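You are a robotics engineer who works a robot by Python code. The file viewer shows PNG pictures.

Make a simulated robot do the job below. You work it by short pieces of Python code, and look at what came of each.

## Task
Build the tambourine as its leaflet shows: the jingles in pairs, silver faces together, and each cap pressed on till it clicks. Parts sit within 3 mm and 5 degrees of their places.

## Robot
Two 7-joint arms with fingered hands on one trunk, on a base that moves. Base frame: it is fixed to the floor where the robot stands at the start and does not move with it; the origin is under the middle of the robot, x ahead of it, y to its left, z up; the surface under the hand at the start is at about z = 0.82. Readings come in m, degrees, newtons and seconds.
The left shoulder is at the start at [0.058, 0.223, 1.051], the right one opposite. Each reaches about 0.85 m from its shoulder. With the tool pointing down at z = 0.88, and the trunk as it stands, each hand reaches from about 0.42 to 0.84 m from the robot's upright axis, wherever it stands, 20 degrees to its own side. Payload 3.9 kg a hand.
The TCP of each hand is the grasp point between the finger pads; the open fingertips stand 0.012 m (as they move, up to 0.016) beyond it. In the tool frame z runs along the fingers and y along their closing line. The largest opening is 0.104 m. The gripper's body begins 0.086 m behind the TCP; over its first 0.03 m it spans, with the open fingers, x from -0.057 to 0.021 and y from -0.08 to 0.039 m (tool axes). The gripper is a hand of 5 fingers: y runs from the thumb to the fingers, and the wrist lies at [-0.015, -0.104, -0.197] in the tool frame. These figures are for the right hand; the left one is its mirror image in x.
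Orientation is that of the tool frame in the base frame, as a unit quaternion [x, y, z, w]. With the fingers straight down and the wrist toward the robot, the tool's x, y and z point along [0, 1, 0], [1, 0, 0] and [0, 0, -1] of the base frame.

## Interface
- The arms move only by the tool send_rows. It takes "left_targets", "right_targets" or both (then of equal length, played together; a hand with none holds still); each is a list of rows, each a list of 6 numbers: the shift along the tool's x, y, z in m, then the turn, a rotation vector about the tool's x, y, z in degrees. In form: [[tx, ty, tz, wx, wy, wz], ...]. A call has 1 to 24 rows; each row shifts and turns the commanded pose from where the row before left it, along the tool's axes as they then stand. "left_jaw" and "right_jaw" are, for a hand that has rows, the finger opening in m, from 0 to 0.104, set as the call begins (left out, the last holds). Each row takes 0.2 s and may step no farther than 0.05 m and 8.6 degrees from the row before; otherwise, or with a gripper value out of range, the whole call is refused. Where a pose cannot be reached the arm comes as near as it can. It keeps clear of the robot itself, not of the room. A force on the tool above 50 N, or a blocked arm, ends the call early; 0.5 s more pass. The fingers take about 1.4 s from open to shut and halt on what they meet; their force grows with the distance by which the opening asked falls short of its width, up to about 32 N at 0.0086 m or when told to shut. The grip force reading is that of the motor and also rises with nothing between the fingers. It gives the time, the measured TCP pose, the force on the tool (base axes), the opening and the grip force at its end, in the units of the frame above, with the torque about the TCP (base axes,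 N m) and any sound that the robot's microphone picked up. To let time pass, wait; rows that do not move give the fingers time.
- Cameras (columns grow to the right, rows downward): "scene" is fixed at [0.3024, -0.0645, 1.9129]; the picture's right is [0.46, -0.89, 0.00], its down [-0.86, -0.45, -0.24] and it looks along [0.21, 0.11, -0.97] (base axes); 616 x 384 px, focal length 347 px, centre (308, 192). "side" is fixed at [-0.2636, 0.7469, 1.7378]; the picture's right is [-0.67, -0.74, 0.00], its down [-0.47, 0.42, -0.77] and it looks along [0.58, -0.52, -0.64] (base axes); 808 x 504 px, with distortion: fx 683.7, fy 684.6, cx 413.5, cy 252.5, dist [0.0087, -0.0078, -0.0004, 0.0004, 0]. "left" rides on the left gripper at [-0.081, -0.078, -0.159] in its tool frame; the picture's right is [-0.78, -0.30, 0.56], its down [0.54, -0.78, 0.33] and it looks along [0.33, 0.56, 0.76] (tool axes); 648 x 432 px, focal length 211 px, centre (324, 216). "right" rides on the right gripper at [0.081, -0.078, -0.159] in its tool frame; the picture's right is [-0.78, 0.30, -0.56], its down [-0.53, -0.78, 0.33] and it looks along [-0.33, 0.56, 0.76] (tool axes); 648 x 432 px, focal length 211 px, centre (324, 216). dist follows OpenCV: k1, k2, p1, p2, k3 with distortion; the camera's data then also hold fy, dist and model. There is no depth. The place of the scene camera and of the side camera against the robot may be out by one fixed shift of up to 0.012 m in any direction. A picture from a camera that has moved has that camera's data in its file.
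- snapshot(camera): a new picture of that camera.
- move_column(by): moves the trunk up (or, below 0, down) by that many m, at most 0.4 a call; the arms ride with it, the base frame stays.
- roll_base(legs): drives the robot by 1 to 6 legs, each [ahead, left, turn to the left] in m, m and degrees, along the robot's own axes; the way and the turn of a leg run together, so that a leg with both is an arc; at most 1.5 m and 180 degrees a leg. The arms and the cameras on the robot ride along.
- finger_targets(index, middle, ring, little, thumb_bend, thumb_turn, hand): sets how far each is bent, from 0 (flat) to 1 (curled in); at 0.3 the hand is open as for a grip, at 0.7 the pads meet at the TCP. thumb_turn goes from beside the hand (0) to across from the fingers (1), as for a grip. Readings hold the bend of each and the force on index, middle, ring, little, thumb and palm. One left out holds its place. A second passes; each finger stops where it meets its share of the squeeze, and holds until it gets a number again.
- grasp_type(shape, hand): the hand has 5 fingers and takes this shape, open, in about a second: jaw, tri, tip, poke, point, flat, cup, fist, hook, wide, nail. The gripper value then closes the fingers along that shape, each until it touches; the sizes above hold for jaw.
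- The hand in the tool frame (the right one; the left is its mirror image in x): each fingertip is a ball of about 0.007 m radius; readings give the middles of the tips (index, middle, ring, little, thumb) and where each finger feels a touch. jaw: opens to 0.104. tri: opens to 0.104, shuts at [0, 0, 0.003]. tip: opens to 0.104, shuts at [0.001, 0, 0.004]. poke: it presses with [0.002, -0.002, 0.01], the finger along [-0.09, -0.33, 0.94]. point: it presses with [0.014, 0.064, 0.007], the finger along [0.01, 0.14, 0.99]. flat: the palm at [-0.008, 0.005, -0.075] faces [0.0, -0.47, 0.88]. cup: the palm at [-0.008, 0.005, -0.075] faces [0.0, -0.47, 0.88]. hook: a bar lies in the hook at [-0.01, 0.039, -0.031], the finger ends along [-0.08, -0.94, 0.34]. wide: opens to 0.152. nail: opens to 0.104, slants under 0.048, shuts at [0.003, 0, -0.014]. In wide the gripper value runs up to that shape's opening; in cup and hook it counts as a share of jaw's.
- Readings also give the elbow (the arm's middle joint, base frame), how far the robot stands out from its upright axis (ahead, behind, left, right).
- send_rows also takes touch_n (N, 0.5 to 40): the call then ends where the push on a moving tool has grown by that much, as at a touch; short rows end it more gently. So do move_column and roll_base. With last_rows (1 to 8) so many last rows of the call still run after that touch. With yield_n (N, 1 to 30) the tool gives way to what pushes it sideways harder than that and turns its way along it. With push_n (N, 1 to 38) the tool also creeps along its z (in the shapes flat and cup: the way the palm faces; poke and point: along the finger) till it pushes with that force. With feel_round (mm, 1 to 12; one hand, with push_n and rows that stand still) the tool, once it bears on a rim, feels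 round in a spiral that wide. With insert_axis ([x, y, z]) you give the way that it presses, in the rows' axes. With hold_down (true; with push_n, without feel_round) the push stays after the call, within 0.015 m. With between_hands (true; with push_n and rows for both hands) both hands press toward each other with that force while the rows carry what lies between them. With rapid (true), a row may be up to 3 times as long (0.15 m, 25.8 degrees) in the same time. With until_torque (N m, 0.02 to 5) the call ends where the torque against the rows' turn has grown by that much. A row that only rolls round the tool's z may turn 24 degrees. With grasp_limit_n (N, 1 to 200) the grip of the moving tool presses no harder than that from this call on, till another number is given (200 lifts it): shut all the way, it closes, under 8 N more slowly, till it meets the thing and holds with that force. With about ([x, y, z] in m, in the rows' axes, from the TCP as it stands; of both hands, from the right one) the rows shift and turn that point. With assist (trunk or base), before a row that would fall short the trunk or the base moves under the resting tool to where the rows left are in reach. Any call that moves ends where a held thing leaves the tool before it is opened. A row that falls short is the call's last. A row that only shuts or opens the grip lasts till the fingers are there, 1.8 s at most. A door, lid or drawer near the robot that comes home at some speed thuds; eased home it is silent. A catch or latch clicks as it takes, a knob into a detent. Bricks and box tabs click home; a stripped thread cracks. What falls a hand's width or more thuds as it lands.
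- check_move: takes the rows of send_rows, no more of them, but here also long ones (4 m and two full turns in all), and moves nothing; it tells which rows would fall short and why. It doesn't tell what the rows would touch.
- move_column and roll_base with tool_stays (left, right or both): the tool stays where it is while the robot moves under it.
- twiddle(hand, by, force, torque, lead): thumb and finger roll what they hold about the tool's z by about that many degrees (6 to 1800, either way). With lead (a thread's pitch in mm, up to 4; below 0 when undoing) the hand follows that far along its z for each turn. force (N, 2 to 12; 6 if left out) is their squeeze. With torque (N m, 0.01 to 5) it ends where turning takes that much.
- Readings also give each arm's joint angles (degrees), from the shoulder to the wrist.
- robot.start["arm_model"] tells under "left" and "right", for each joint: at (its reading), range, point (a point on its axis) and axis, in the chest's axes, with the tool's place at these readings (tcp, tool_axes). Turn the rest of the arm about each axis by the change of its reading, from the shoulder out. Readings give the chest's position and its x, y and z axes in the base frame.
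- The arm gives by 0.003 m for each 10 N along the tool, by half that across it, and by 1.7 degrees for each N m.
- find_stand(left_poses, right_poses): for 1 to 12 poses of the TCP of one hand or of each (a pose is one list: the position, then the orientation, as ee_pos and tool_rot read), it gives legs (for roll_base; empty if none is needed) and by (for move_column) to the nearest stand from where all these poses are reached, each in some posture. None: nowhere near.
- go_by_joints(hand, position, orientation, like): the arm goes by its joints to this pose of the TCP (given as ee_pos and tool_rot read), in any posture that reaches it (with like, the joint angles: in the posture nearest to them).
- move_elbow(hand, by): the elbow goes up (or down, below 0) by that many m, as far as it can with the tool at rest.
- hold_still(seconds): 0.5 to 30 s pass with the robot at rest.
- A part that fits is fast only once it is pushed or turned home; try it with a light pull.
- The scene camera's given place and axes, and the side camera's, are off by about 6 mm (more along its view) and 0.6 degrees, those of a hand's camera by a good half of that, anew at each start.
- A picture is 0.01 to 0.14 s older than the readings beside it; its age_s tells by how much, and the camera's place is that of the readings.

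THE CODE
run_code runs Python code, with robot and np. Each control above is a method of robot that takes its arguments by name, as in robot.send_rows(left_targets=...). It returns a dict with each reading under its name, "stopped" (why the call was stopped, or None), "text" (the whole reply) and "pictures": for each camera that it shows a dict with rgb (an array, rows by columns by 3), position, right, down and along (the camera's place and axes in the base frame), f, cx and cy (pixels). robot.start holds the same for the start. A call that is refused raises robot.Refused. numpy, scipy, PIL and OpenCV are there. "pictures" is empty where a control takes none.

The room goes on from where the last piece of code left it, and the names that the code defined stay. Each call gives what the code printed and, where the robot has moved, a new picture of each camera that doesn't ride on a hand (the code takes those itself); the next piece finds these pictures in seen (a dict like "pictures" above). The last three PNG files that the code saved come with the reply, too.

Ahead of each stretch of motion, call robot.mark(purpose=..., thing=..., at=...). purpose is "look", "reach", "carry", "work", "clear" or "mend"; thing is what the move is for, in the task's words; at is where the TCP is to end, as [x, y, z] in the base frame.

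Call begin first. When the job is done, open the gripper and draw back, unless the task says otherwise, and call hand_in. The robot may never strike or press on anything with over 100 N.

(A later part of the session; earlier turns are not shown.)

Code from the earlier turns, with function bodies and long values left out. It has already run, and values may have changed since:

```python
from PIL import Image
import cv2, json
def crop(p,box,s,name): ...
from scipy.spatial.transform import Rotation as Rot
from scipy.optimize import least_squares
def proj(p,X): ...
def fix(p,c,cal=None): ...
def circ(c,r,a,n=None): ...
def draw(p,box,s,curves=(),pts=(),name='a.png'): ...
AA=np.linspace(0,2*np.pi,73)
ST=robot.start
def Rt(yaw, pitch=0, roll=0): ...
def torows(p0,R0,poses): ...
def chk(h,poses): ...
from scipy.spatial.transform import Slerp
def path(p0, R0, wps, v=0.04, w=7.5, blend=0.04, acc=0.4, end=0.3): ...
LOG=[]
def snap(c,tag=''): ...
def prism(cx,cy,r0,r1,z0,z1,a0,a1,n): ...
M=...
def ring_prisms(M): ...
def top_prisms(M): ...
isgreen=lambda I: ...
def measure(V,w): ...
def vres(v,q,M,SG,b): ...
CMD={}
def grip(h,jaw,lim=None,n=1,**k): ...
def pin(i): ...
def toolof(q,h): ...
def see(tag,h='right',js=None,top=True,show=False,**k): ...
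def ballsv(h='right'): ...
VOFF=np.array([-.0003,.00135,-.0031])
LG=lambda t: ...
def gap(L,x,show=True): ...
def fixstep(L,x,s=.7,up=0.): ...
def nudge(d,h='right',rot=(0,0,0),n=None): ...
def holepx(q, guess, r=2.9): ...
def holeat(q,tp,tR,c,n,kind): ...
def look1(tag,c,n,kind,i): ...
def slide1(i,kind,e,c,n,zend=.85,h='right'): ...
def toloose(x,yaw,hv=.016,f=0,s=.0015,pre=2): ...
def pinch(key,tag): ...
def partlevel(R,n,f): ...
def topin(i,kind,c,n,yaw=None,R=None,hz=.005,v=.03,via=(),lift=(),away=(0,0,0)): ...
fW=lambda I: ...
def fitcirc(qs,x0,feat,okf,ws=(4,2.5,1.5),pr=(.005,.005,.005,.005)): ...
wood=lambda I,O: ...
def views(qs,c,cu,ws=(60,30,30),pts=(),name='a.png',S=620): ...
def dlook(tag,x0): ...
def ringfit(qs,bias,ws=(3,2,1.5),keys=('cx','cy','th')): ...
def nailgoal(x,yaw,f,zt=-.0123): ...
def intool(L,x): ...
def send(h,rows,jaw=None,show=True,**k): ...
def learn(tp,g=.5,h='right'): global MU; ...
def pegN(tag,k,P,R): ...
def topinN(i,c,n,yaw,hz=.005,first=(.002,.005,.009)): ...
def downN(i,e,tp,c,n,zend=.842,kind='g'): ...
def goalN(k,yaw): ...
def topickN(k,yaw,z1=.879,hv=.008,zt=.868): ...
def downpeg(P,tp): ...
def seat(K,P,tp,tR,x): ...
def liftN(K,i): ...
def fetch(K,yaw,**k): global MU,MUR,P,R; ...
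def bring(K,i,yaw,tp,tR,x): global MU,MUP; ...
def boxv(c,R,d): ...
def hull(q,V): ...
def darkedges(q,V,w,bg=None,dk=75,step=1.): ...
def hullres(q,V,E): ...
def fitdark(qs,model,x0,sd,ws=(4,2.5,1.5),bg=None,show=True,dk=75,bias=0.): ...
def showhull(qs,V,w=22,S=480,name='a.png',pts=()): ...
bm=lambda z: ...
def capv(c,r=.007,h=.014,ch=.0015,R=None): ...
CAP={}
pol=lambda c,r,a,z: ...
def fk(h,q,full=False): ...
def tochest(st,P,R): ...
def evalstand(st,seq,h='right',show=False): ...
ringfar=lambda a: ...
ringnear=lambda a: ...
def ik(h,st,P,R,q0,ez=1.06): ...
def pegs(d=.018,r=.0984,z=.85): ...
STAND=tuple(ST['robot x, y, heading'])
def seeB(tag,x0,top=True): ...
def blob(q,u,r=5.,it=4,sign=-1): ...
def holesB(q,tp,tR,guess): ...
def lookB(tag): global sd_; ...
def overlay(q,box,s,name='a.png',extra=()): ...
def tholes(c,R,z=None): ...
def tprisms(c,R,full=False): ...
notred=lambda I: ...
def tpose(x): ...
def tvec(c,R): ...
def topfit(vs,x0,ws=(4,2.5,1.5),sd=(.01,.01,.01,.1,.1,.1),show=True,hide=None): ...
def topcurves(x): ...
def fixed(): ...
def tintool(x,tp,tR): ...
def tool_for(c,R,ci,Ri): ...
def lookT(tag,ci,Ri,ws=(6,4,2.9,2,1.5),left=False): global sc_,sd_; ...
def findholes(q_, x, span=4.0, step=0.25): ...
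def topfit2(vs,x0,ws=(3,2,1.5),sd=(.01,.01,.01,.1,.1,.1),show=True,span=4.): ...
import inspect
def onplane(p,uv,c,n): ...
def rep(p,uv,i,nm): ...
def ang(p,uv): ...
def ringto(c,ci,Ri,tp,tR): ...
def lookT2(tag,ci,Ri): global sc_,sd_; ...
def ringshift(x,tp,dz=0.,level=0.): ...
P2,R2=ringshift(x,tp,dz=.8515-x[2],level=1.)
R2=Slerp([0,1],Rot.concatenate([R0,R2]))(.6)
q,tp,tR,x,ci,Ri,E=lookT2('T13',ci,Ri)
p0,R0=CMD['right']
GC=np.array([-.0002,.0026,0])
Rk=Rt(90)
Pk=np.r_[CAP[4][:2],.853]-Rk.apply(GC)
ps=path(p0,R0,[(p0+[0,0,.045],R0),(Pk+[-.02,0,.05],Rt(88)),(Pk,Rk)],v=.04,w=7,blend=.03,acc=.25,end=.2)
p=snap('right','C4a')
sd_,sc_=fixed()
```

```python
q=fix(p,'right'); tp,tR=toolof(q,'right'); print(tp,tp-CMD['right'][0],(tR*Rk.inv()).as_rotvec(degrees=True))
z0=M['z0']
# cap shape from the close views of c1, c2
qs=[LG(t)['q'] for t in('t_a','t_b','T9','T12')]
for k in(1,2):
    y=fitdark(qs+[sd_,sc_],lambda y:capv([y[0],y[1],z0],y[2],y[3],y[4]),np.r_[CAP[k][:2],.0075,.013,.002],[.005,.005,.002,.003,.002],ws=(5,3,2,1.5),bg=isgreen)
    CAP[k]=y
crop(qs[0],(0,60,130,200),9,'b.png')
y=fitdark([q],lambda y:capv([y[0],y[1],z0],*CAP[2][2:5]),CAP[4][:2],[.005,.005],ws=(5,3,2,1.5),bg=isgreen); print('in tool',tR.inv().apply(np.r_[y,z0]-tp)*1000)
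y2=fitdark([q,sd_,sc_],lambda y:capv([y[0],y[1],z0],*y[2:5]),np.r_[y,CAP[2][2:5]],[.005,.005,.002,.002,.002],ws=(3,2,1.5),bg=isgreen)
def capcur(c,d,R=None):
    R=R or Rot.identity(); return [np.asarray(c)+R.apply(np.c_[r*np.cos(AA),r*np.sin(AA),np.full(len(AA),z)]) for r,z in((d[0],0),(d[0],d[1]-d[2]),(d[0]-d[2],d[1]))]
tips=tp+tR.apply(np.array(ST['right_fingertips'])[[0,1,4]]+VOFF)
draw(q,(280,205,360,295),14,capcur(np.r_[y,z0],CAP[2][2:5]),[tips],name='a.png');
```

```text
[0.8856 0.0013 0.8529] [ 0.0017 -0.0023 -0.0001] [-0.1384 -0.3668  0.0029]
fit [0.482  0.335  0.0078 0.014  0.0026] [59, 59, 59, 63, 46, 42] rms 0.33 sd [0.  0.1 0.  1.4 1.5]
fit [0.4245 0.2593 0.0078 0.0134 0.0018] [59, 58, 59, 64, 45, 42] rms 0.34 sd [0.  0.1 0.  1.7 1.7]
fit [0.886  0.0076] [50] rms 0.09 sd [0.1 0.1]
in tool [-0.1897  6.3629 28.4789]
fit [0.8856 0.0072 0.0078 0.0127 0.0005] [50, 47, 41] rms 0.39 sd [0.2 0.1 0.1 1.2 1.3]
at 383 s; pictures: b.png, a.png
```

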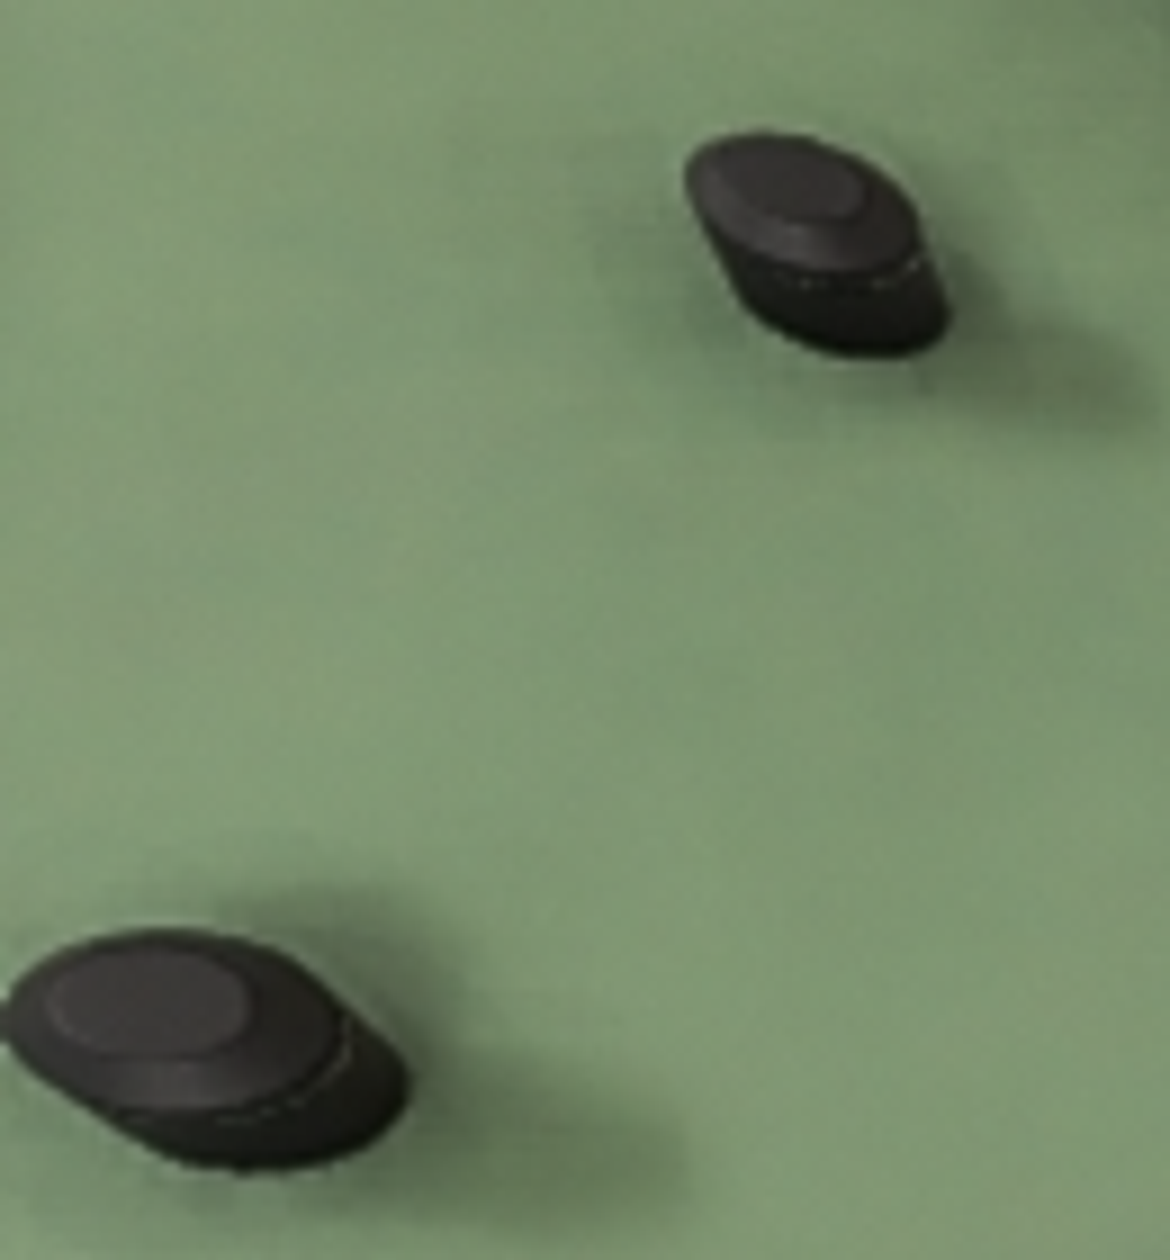

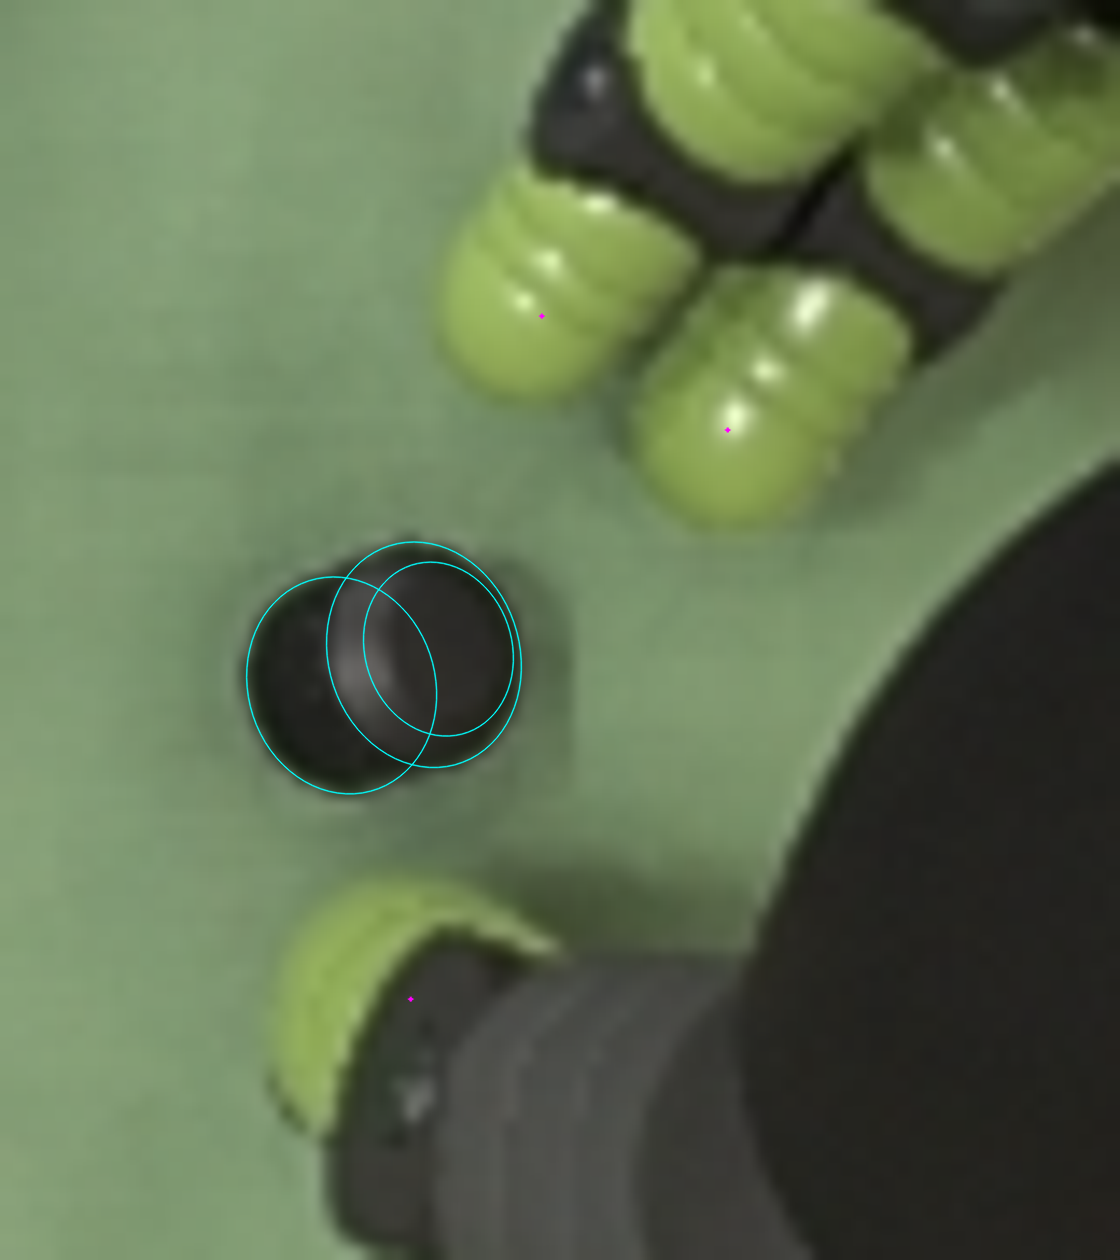

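```python
CD=np.array([.0078,.0143,.0028])
def lookcap(tag,k,h='right',name='a.png',show=True):
    p=snap(h,tag); q=fix(p,h); tp,tR=toolof(q,h)
    y=fitdark([q],lambda y:capv([y[0],y[1],z0],*CD),CAP[k][:2],[.005,.005],ws=(5,3,2,1.5),bg=isgreen); c=np.r_[y,z0]; CAP[k]=np.r_[y,CD]
    print('cap in tool',np.round(tR.inv().apply(c-tp)*1000,1),'tp',np.round(tp,4),'vis-cmd',np.round((tp-CMD[h][0])*1000,1))
    tips=tp+tR.apply(np.array(ST[h+'_fingertips'])[[0,1,4]]+VOFF*([1,1,1] if h=='right' else [-1,1,1])); u=proj(q,c)[0].astype(int)
    draw(q,(u[0]-35,u[1]-45,u[0]+45,u[1]+35),13,capcur(c,CD),[tips],name=name); LOG[-1]['q']=q; return q,tp,tR,c
CAP[4]=np.r_[y,CD]; p0,R0=CMD['right']; d=np.r_[y,.8340]-tR.apply(GC)-tp; print(d)
P=p0+d; robot.mark(purpose='reach',thing='cap',at=[float(v) for v in P])
ps=path(p0,R0,[(p0+[d[0],d[1],-.008],R0),(P,R0)],v=.005,blend=.004,acc=.6,end=.4)
r=send('right',torows(p0,R0,ps),touch_n=3)
q,tp,tR,c=lookcap('C4b',4)
```

```text
[ 0.0002  0.0037 -0.0189]
t 384.6 stop None pos [0.8843 0.0057 0.8336] F [-0.5, 0.5, 0.8] w 0.0326 g 0.0 ff [0.1, 0.1, 0.0, 0.0, 0.0, 0.0] q [88.6, 75.5, -79.9, 81.0, 106.6, -57.0, -33.6]
   read-cmd [ 0.2 -1.5 -0.5]
fit [0.8838 0.0066] [52] rms 0.11 sd [0.1 0.1]
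cap in tool [1.6 0.9 8.6] tp [0.8853 0.0056 0.833 ] vis-cmd [ 1.2 -1.6 -1.2]
at 385 s; pictures: scene, side, a.png
```

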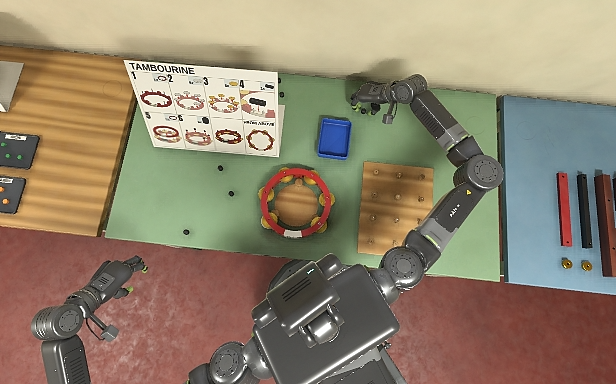

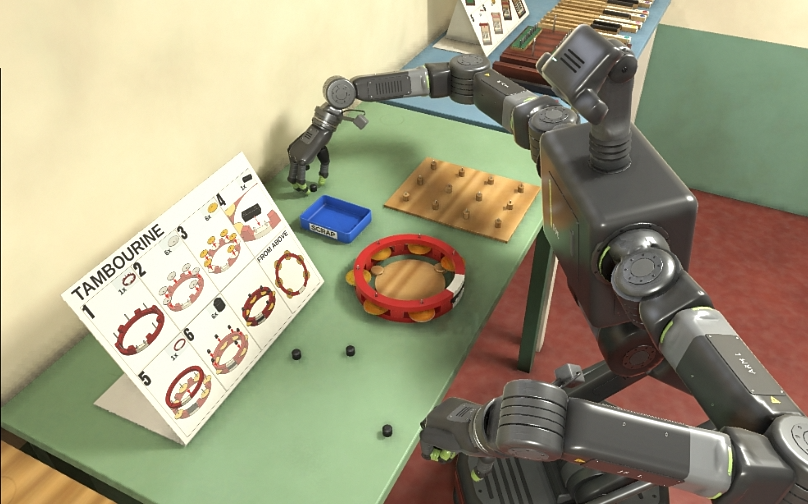

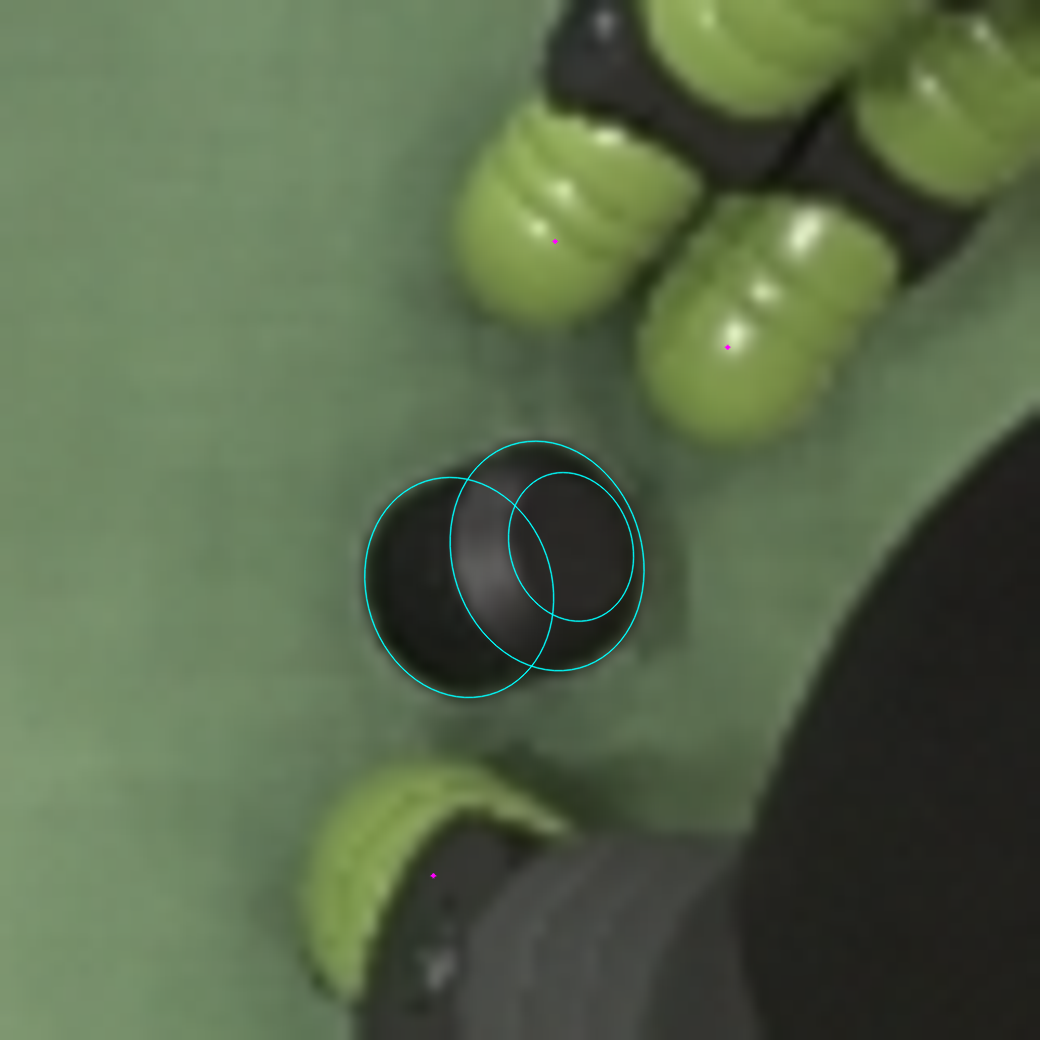

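```python
robot.mark(purpose='reach',thing='cap',at=[float(v) for v in CMD['right'][0]+Rk.apply([.001,-.001,0])])
r=send('right',[[.001,-.001,0,0,0,0]],.024)
r=grip('right',0.,6); print(r['right_touch'] if 'right_touch' in r else None)
p=snap('right','C4c'); q=fix(p,'right'); tp,tR=toolof(q,'right'); c=np.r_[CAP[4][:2],z0]
tips=tp+tR.apply(np.array(ST['right_fingertips'])[[0,1,4]]+VOFF); draw(q,(280,205,360,285),13,capcur(tp+tR.apply(GC+[0,0,.0098]),CD),[tips],name='a.png'); crop(q,(280,205,360,285),13,'b.png')
```

```text
t 385.3 stop None pos [0.8836 0.0047 0.8332] F [0.0, 0.3, -0.2] w 0.0274 g 6.4 ff [0.0, 0.0, 0.1, 0.1, 0.0, 0.0] q [88.5, 75.7, -79.9, 81.2, 106.6, -56.8, -33.5]
   read-cmd [ 0.5 -1.5 -0.9]
t 386.9 stop None pos [0.8836 0.0047 0.8332] F [0.1, 0.3, 0.1] w 0.0082 g 5.6 ff [3.0, 3.5, 0.1, 0.0, 5.3, 0.1] q [88.4, 75.7, -79.9, 81.2, 106.6, -56.8, -33.5]
   read-cmd [ 0.5 -1.5 -0.9]
   tips [0.0082, 0.0114, 0.0034] [-0.0091, 0.0108, 0.004] [0.0013, -0.0113, 0.0026] [('right_touch', [[0.0054, 0.009, 0.0028], [-0.0048, 0.0069, 0.003], None, None, [0.0011, -0.0056, 0.002]])]
[[0.0054, 0.009, 0.0028], [-0.0048, 0.0069, 0.003], None, None, [0.0011, -0.0056, 0.002]]
at 387 s; pictures: scene, side, a.png, b.png
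```

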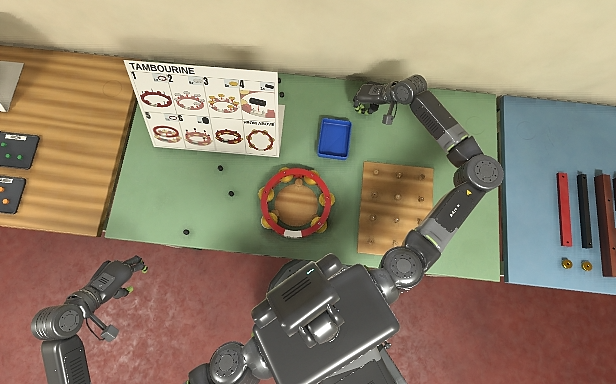

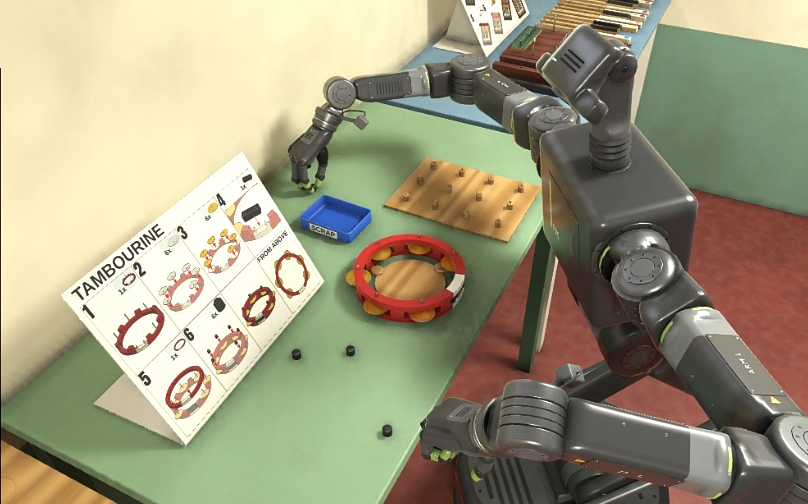

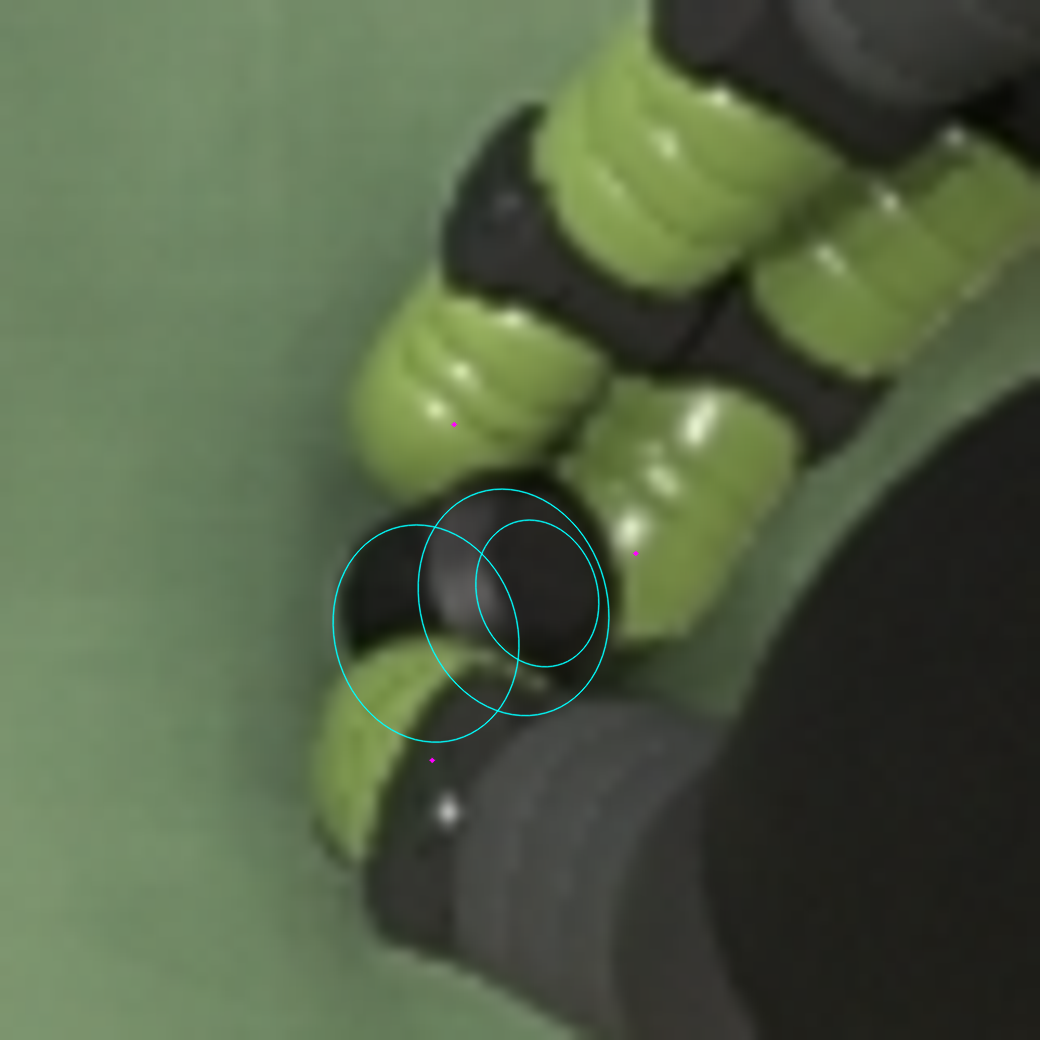

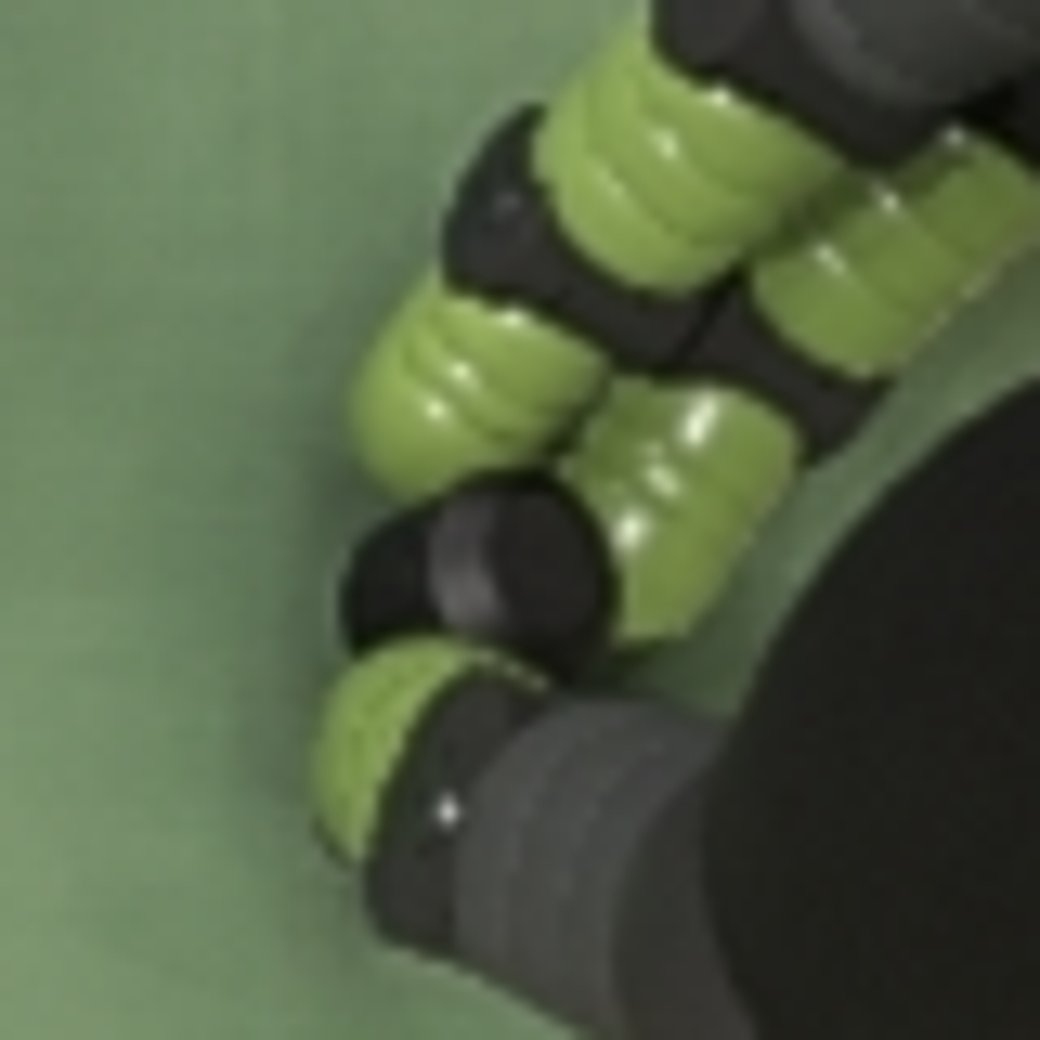

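```python
sd_,sc_=fixed()
xt=topfit([(sd_,'side'),(sc_,'scene')],np.r_[M['cx'],M['cy'],.852,0,0,M['th']],ws=(2.9,2,1.5),sd=(.01,.01,.01,.1,.1,.0001),hide={(c_,i) for c_ in('side','scene') for i in range(1,7)})
M['ux'],M['uy']=xt[:2]; M['uz']=xt[2]
if 'ring_prisms0' not in globals(): ring_prisms0=ring_prisms
def ring_prisms(M): return ring_prisms0(M)+[prism(M['ux'],M['uy'],M['ri'],M['ro'],M['uz'],M['uz']+M['ht'],M['th']+.28,M['th']+2*np.pi-.28,130)]
def capin(q,h='right',y0=None,sd=(.002,.002,.001,.04,.04),name='b.png',show=True):
    # cap's base centre and tilt in the tool frame, from its outline (the thumb's side left out)
    tp,tR=toolof(q,h); y0=np.r_[GC[0],.0036,.0098,0,0] if y0 is None else np.array(y0); y=y0.copy(); F=Rot.from_euler('x',180,degrees=True)
    def pose_(y): return tp+tR.apply(y[:3]),tR*Rot.from_rotvec([y[3],y[4],0])*CF
    def model(y): c,R=pose_(y); return capv(c,*CD,R)
    th=proj(q,tp+tR.apply(np.array(ST[h+'_fingertips'][4])+VOFF*([1,1,1] if h=='right' else [-1,1,1])))[0]
    for w in(3,2,1.5):
        E=darkedges(q,model(y),w,None,70); E=E[(np.linalg.norm(E[:,:2]-th,axis=1)>12.5)&(E[:,3]<.5)]
        def f(z): e=hullres(q,model(z),E)/.25; return np.r_[np.sign(e)*np.sqrt(2*(np.sqrt(1+e*e)-1))*.6,(z-y0)/sd]
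        s=least_squares(f,y,x_scale=[.001]*3+[.02]*2); y=s.x
    if show: print('cap in tool',np.round(y[:3]*1000,1),'tilt',np.round(np.degrees(y[3:]),1),len(E),'rms',round(np.std(s.fun[:-5])*.25/.6,2),'sd',np.round(np.sqrt(np.diag(np.linalg.inv(s.jac.T@s.jac)))*[1000,1000,1000,57,57],1))
    c,R=pose_(y); u=proj(q,c)[0].astype(int)
    if name: draw(q,(u[0]-30,u[1]-35,u[0]+35,u[1]+30),15,capcur(c,CD,R),[E[:,:2]],name=name)
    return y,c,R
CF=Rot.from_euler('x',180,degrees=True)
yc,c,R=capin(q)
overlay(sd_,(340,205,480,330),10,'a.png',topcurves(xt))
Rp=Rt(155); Pp=pin(2)*[1,1,0]+[0,0,.873+.013]-Rp.apply(yc[:3]); p0,R0=CMD['right']
ps=path(p0,R0,[(p0+[0,0,.065],R0),(Pp+[.03,0,.02],Rt(150)),(Pp,Rp)],v=.04,w=7,blend=.03,acc=.2,end=.2); print(len(ps),chk('right',ps)[:300]); print(evalstand(STAND,[(str(i),a) for i,a in enumerate(ps)][::3],'right',True))
```

```text
top [0.4908 0.0582 0.8527] tilt [ 0.05 -0.05] yaw -157.76 [(122, []), (282, [])] rms 0.23 sd [0.2 0.1 0.2] [0.16 0.16 0.01]
cap in tool [-0.3  4.3  9.4] tilt [ 0.9 -0.8] 31 rms 0.16 sd [0.4 0.6 0.9 2.  1.6]
15 every row is in reach
right fingertips at the last pose, as now bent (base frame): [[0.537, -0.026, 0.891], [0.545, -0.011, 0.891], [0.568, -0.005, 0.956], [0.573, 0.004, 0.962], [0.561, -0.03, 0.892]]
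0 [ 90.  76. -80.  81. 107. -58. -34.] err 0.0 margin 57 wrist(chest) [ 0.44 -0.53  0.05] elbow [ 0.74 -0.36  1.04]
3 [ 93.  77. -75.  84. 106. -67. -32.] err 0.0 margin 48 wrist(chest) [ 0.42 -0.52  0.11] elbow [ 0.74 -0.36  1.05]
6 [ 91.  81. -72. 100. 113. -71. -39.] err 0.0 margin 44 wrist(chest) [ 0.38 -0.46  0.11] elbow [ 0.73 -0.38  1.05]
9 [ 92.  80. -71. 115. 119. -74. -45.] err 0.0 margin 29 wrist(chest) [ 0.35 -0.39  0.11] elbow [ 0.73 -0.38  1.05]
12 [ 95.  75. -74. 125. 122. -73. -46.] err 0.0 margin 19 wrist(chest) [ 0.33 -0.32  0.1 ] elbow [ 0.74 -0.35  1.05]
(np.float64(19.104337156378648), [('0', 57, 1), ('3', 48, 1), ('6', 44, 1), ('9', 29, 1), ('12', 19, 1)])
at 387 s; pictures: scene, side, b.png, a.png
```

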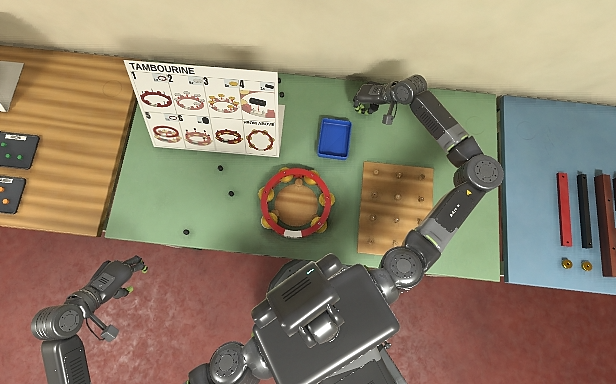

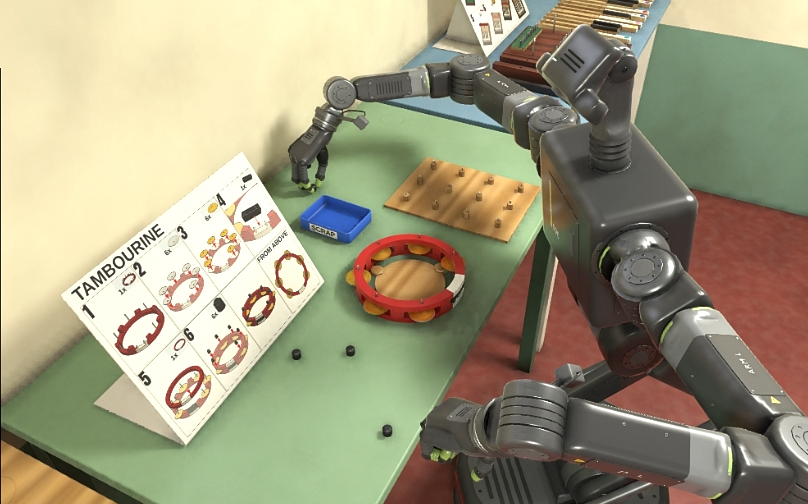

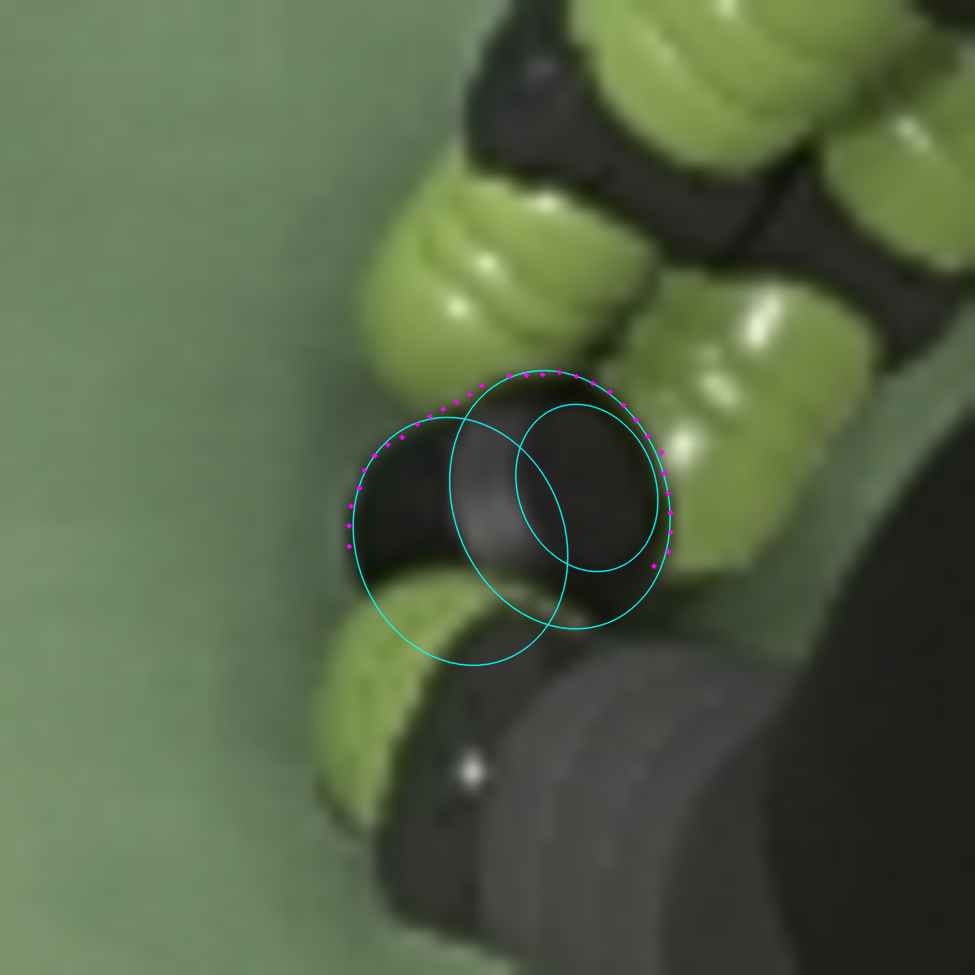

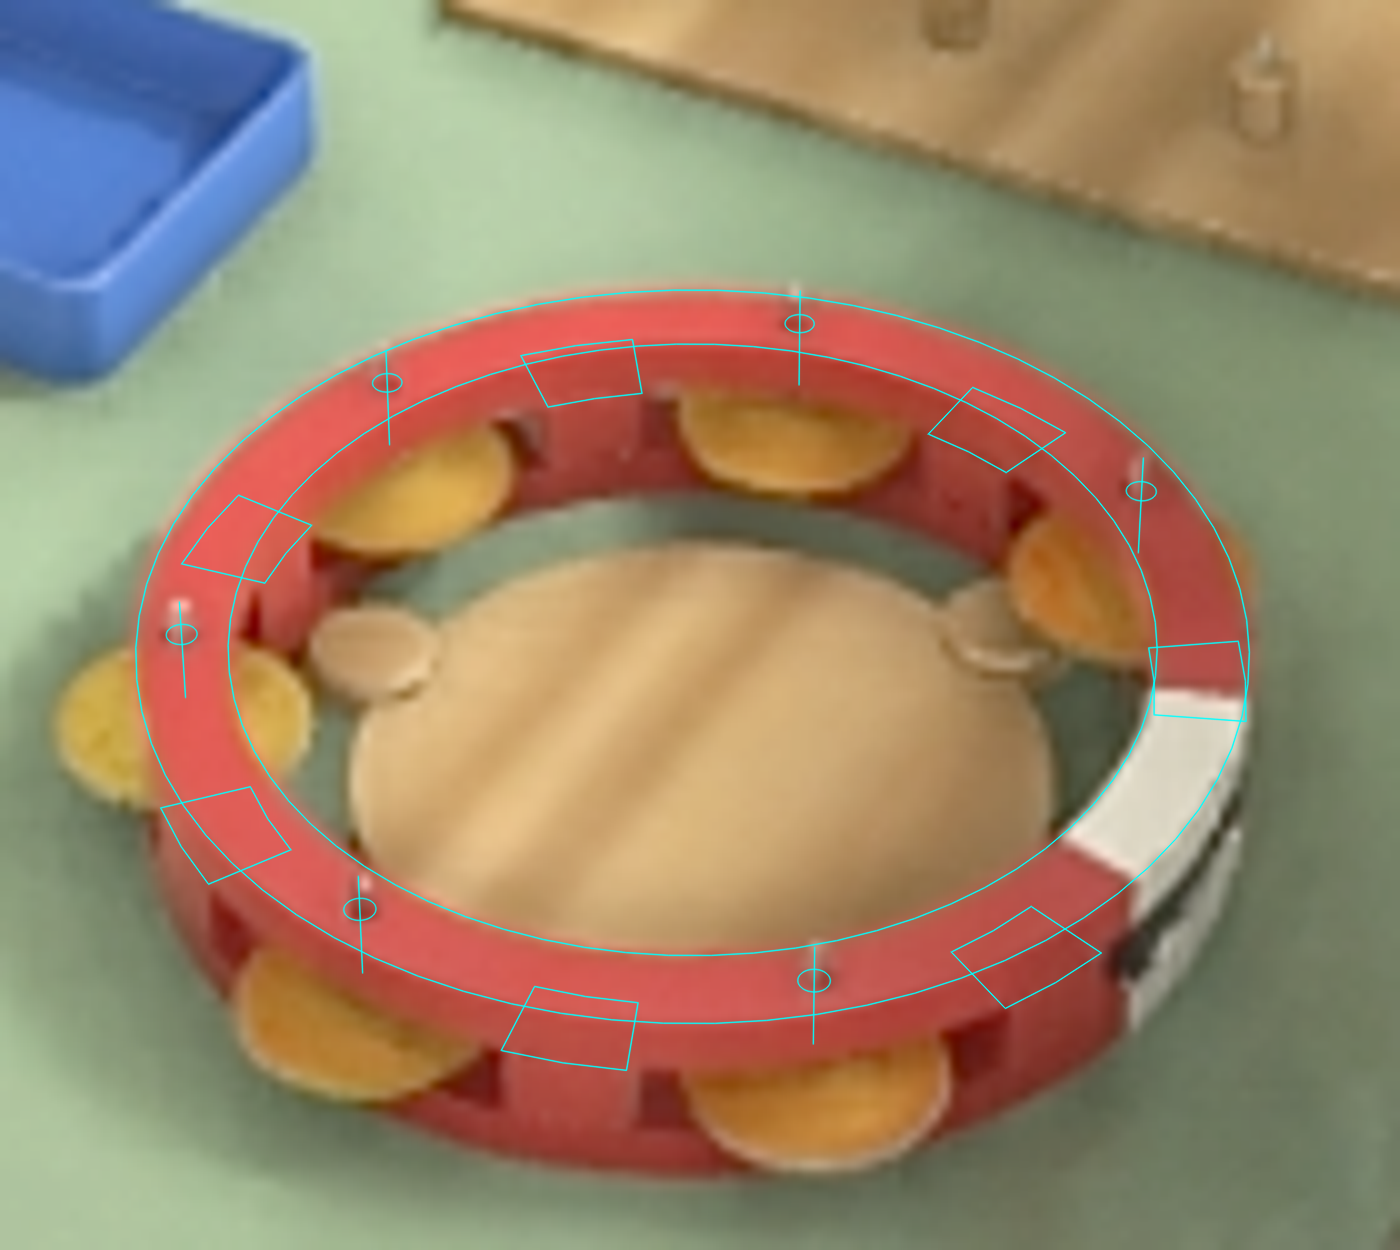

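```python
robot.mark(purpose='carry',thing='cap',at=[float(v) for v in Pp])
r=send('right',torows(p0,R0,ps))
def lookpin(tag,i,yc,h='right',sd=(.001,.001,.0005,.03,.03)):
    global sd_,sc_
    q,tp,tR=see(tag,h,top=False,show=True,ws=(6,4,2,1.5)); sd_,sc_=fixed()
    y,c,R=capin(q,h,yc,sd,name=None); X=pin(i)*[1,1,0]+[0,0,.873]
    print('cap-tip',np.round((c-X)*1000,1),'axis',np.round(R.apply([0,0,1]),3),'vis-cmd',np.round((tp-CMD[h][0])*1000,1),ST[h+'_fingertips'][:2],ST[h+'_fingertips'][4])
    pc=[circ(X*[1,1,0]+[0,0,z_],.002,AA) for z_ in(.864,.871)]+[np.array([X,X-[0,0,.009]])]; cu=capcur(c,CD,R)+pc
    ims=[]
    for z,w in((q,32),(sd_,18),(sc_,14)):
        u=proj(z,(X+c)/2)[0].astype(int); z=dict(z); z['rgb']=(255*(z['rgb']/255.)**.75).astype(np.uint8); bx=(u[0]-w,u[1]-w,u[0]+w,u[1]+w)
        ims.append(np.vstack([cv2.resize(draw(z,bx,600/2/w,k_,name=None),(600,600)) for k_ in(cu,[])]))
    Image.fromarray(np.hstack(ims)).save('a.png'); return q,tp,tR,y,c,R
q,tp,tR,yc,c,R=lookpin('C4d',2,yc)
draw(q,(0,0,648,432),2.4,[np.array([pin(i)+[0,0,.001],pin(i)-[0,0,.008]]) for i in range(1,7)],[LOG[-1]['v']['E']['ring'][1]],name='b.png');
```

```text
t 391.0 stop None pos [ 0.5533 -0.0276  0.8945] F [0.2, -0.5, 0.3] w 0.0083 g 6.5 ff [3.0, 3.6, 0.0, 0.0, 5.3, 0.0] q [93.4, 73.3, -75.9, 127.0, 120.2, -71.3, -46.8]
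   read-cmd [ 1.6 -2.2 -0.9]
locate n 19 rms 0.09 {'ring': 19} cam shift [-0.8  0.6 -0.3] turn [-0.    0.09  0.03]
cap in tool [-0.8  4.3  9.3] tilt [ 1.9 -2.2] 26 rms 0.31 sd [0.3 0.4 0.5 1.6 1.5]
cap-tip [ 3.8 -0.6 11.8] axis [-0.045 -0.022  0.999] vis-cmd [ 3.6 -1.1 -1.2] [[0.0082, 0.0114, 0.0034], [-0.0091, 0.0108, 0.004]] [-0.0005, -0.0125, 0.0033]
at 391 s; pictures: scene, side, a.png, b.png
```

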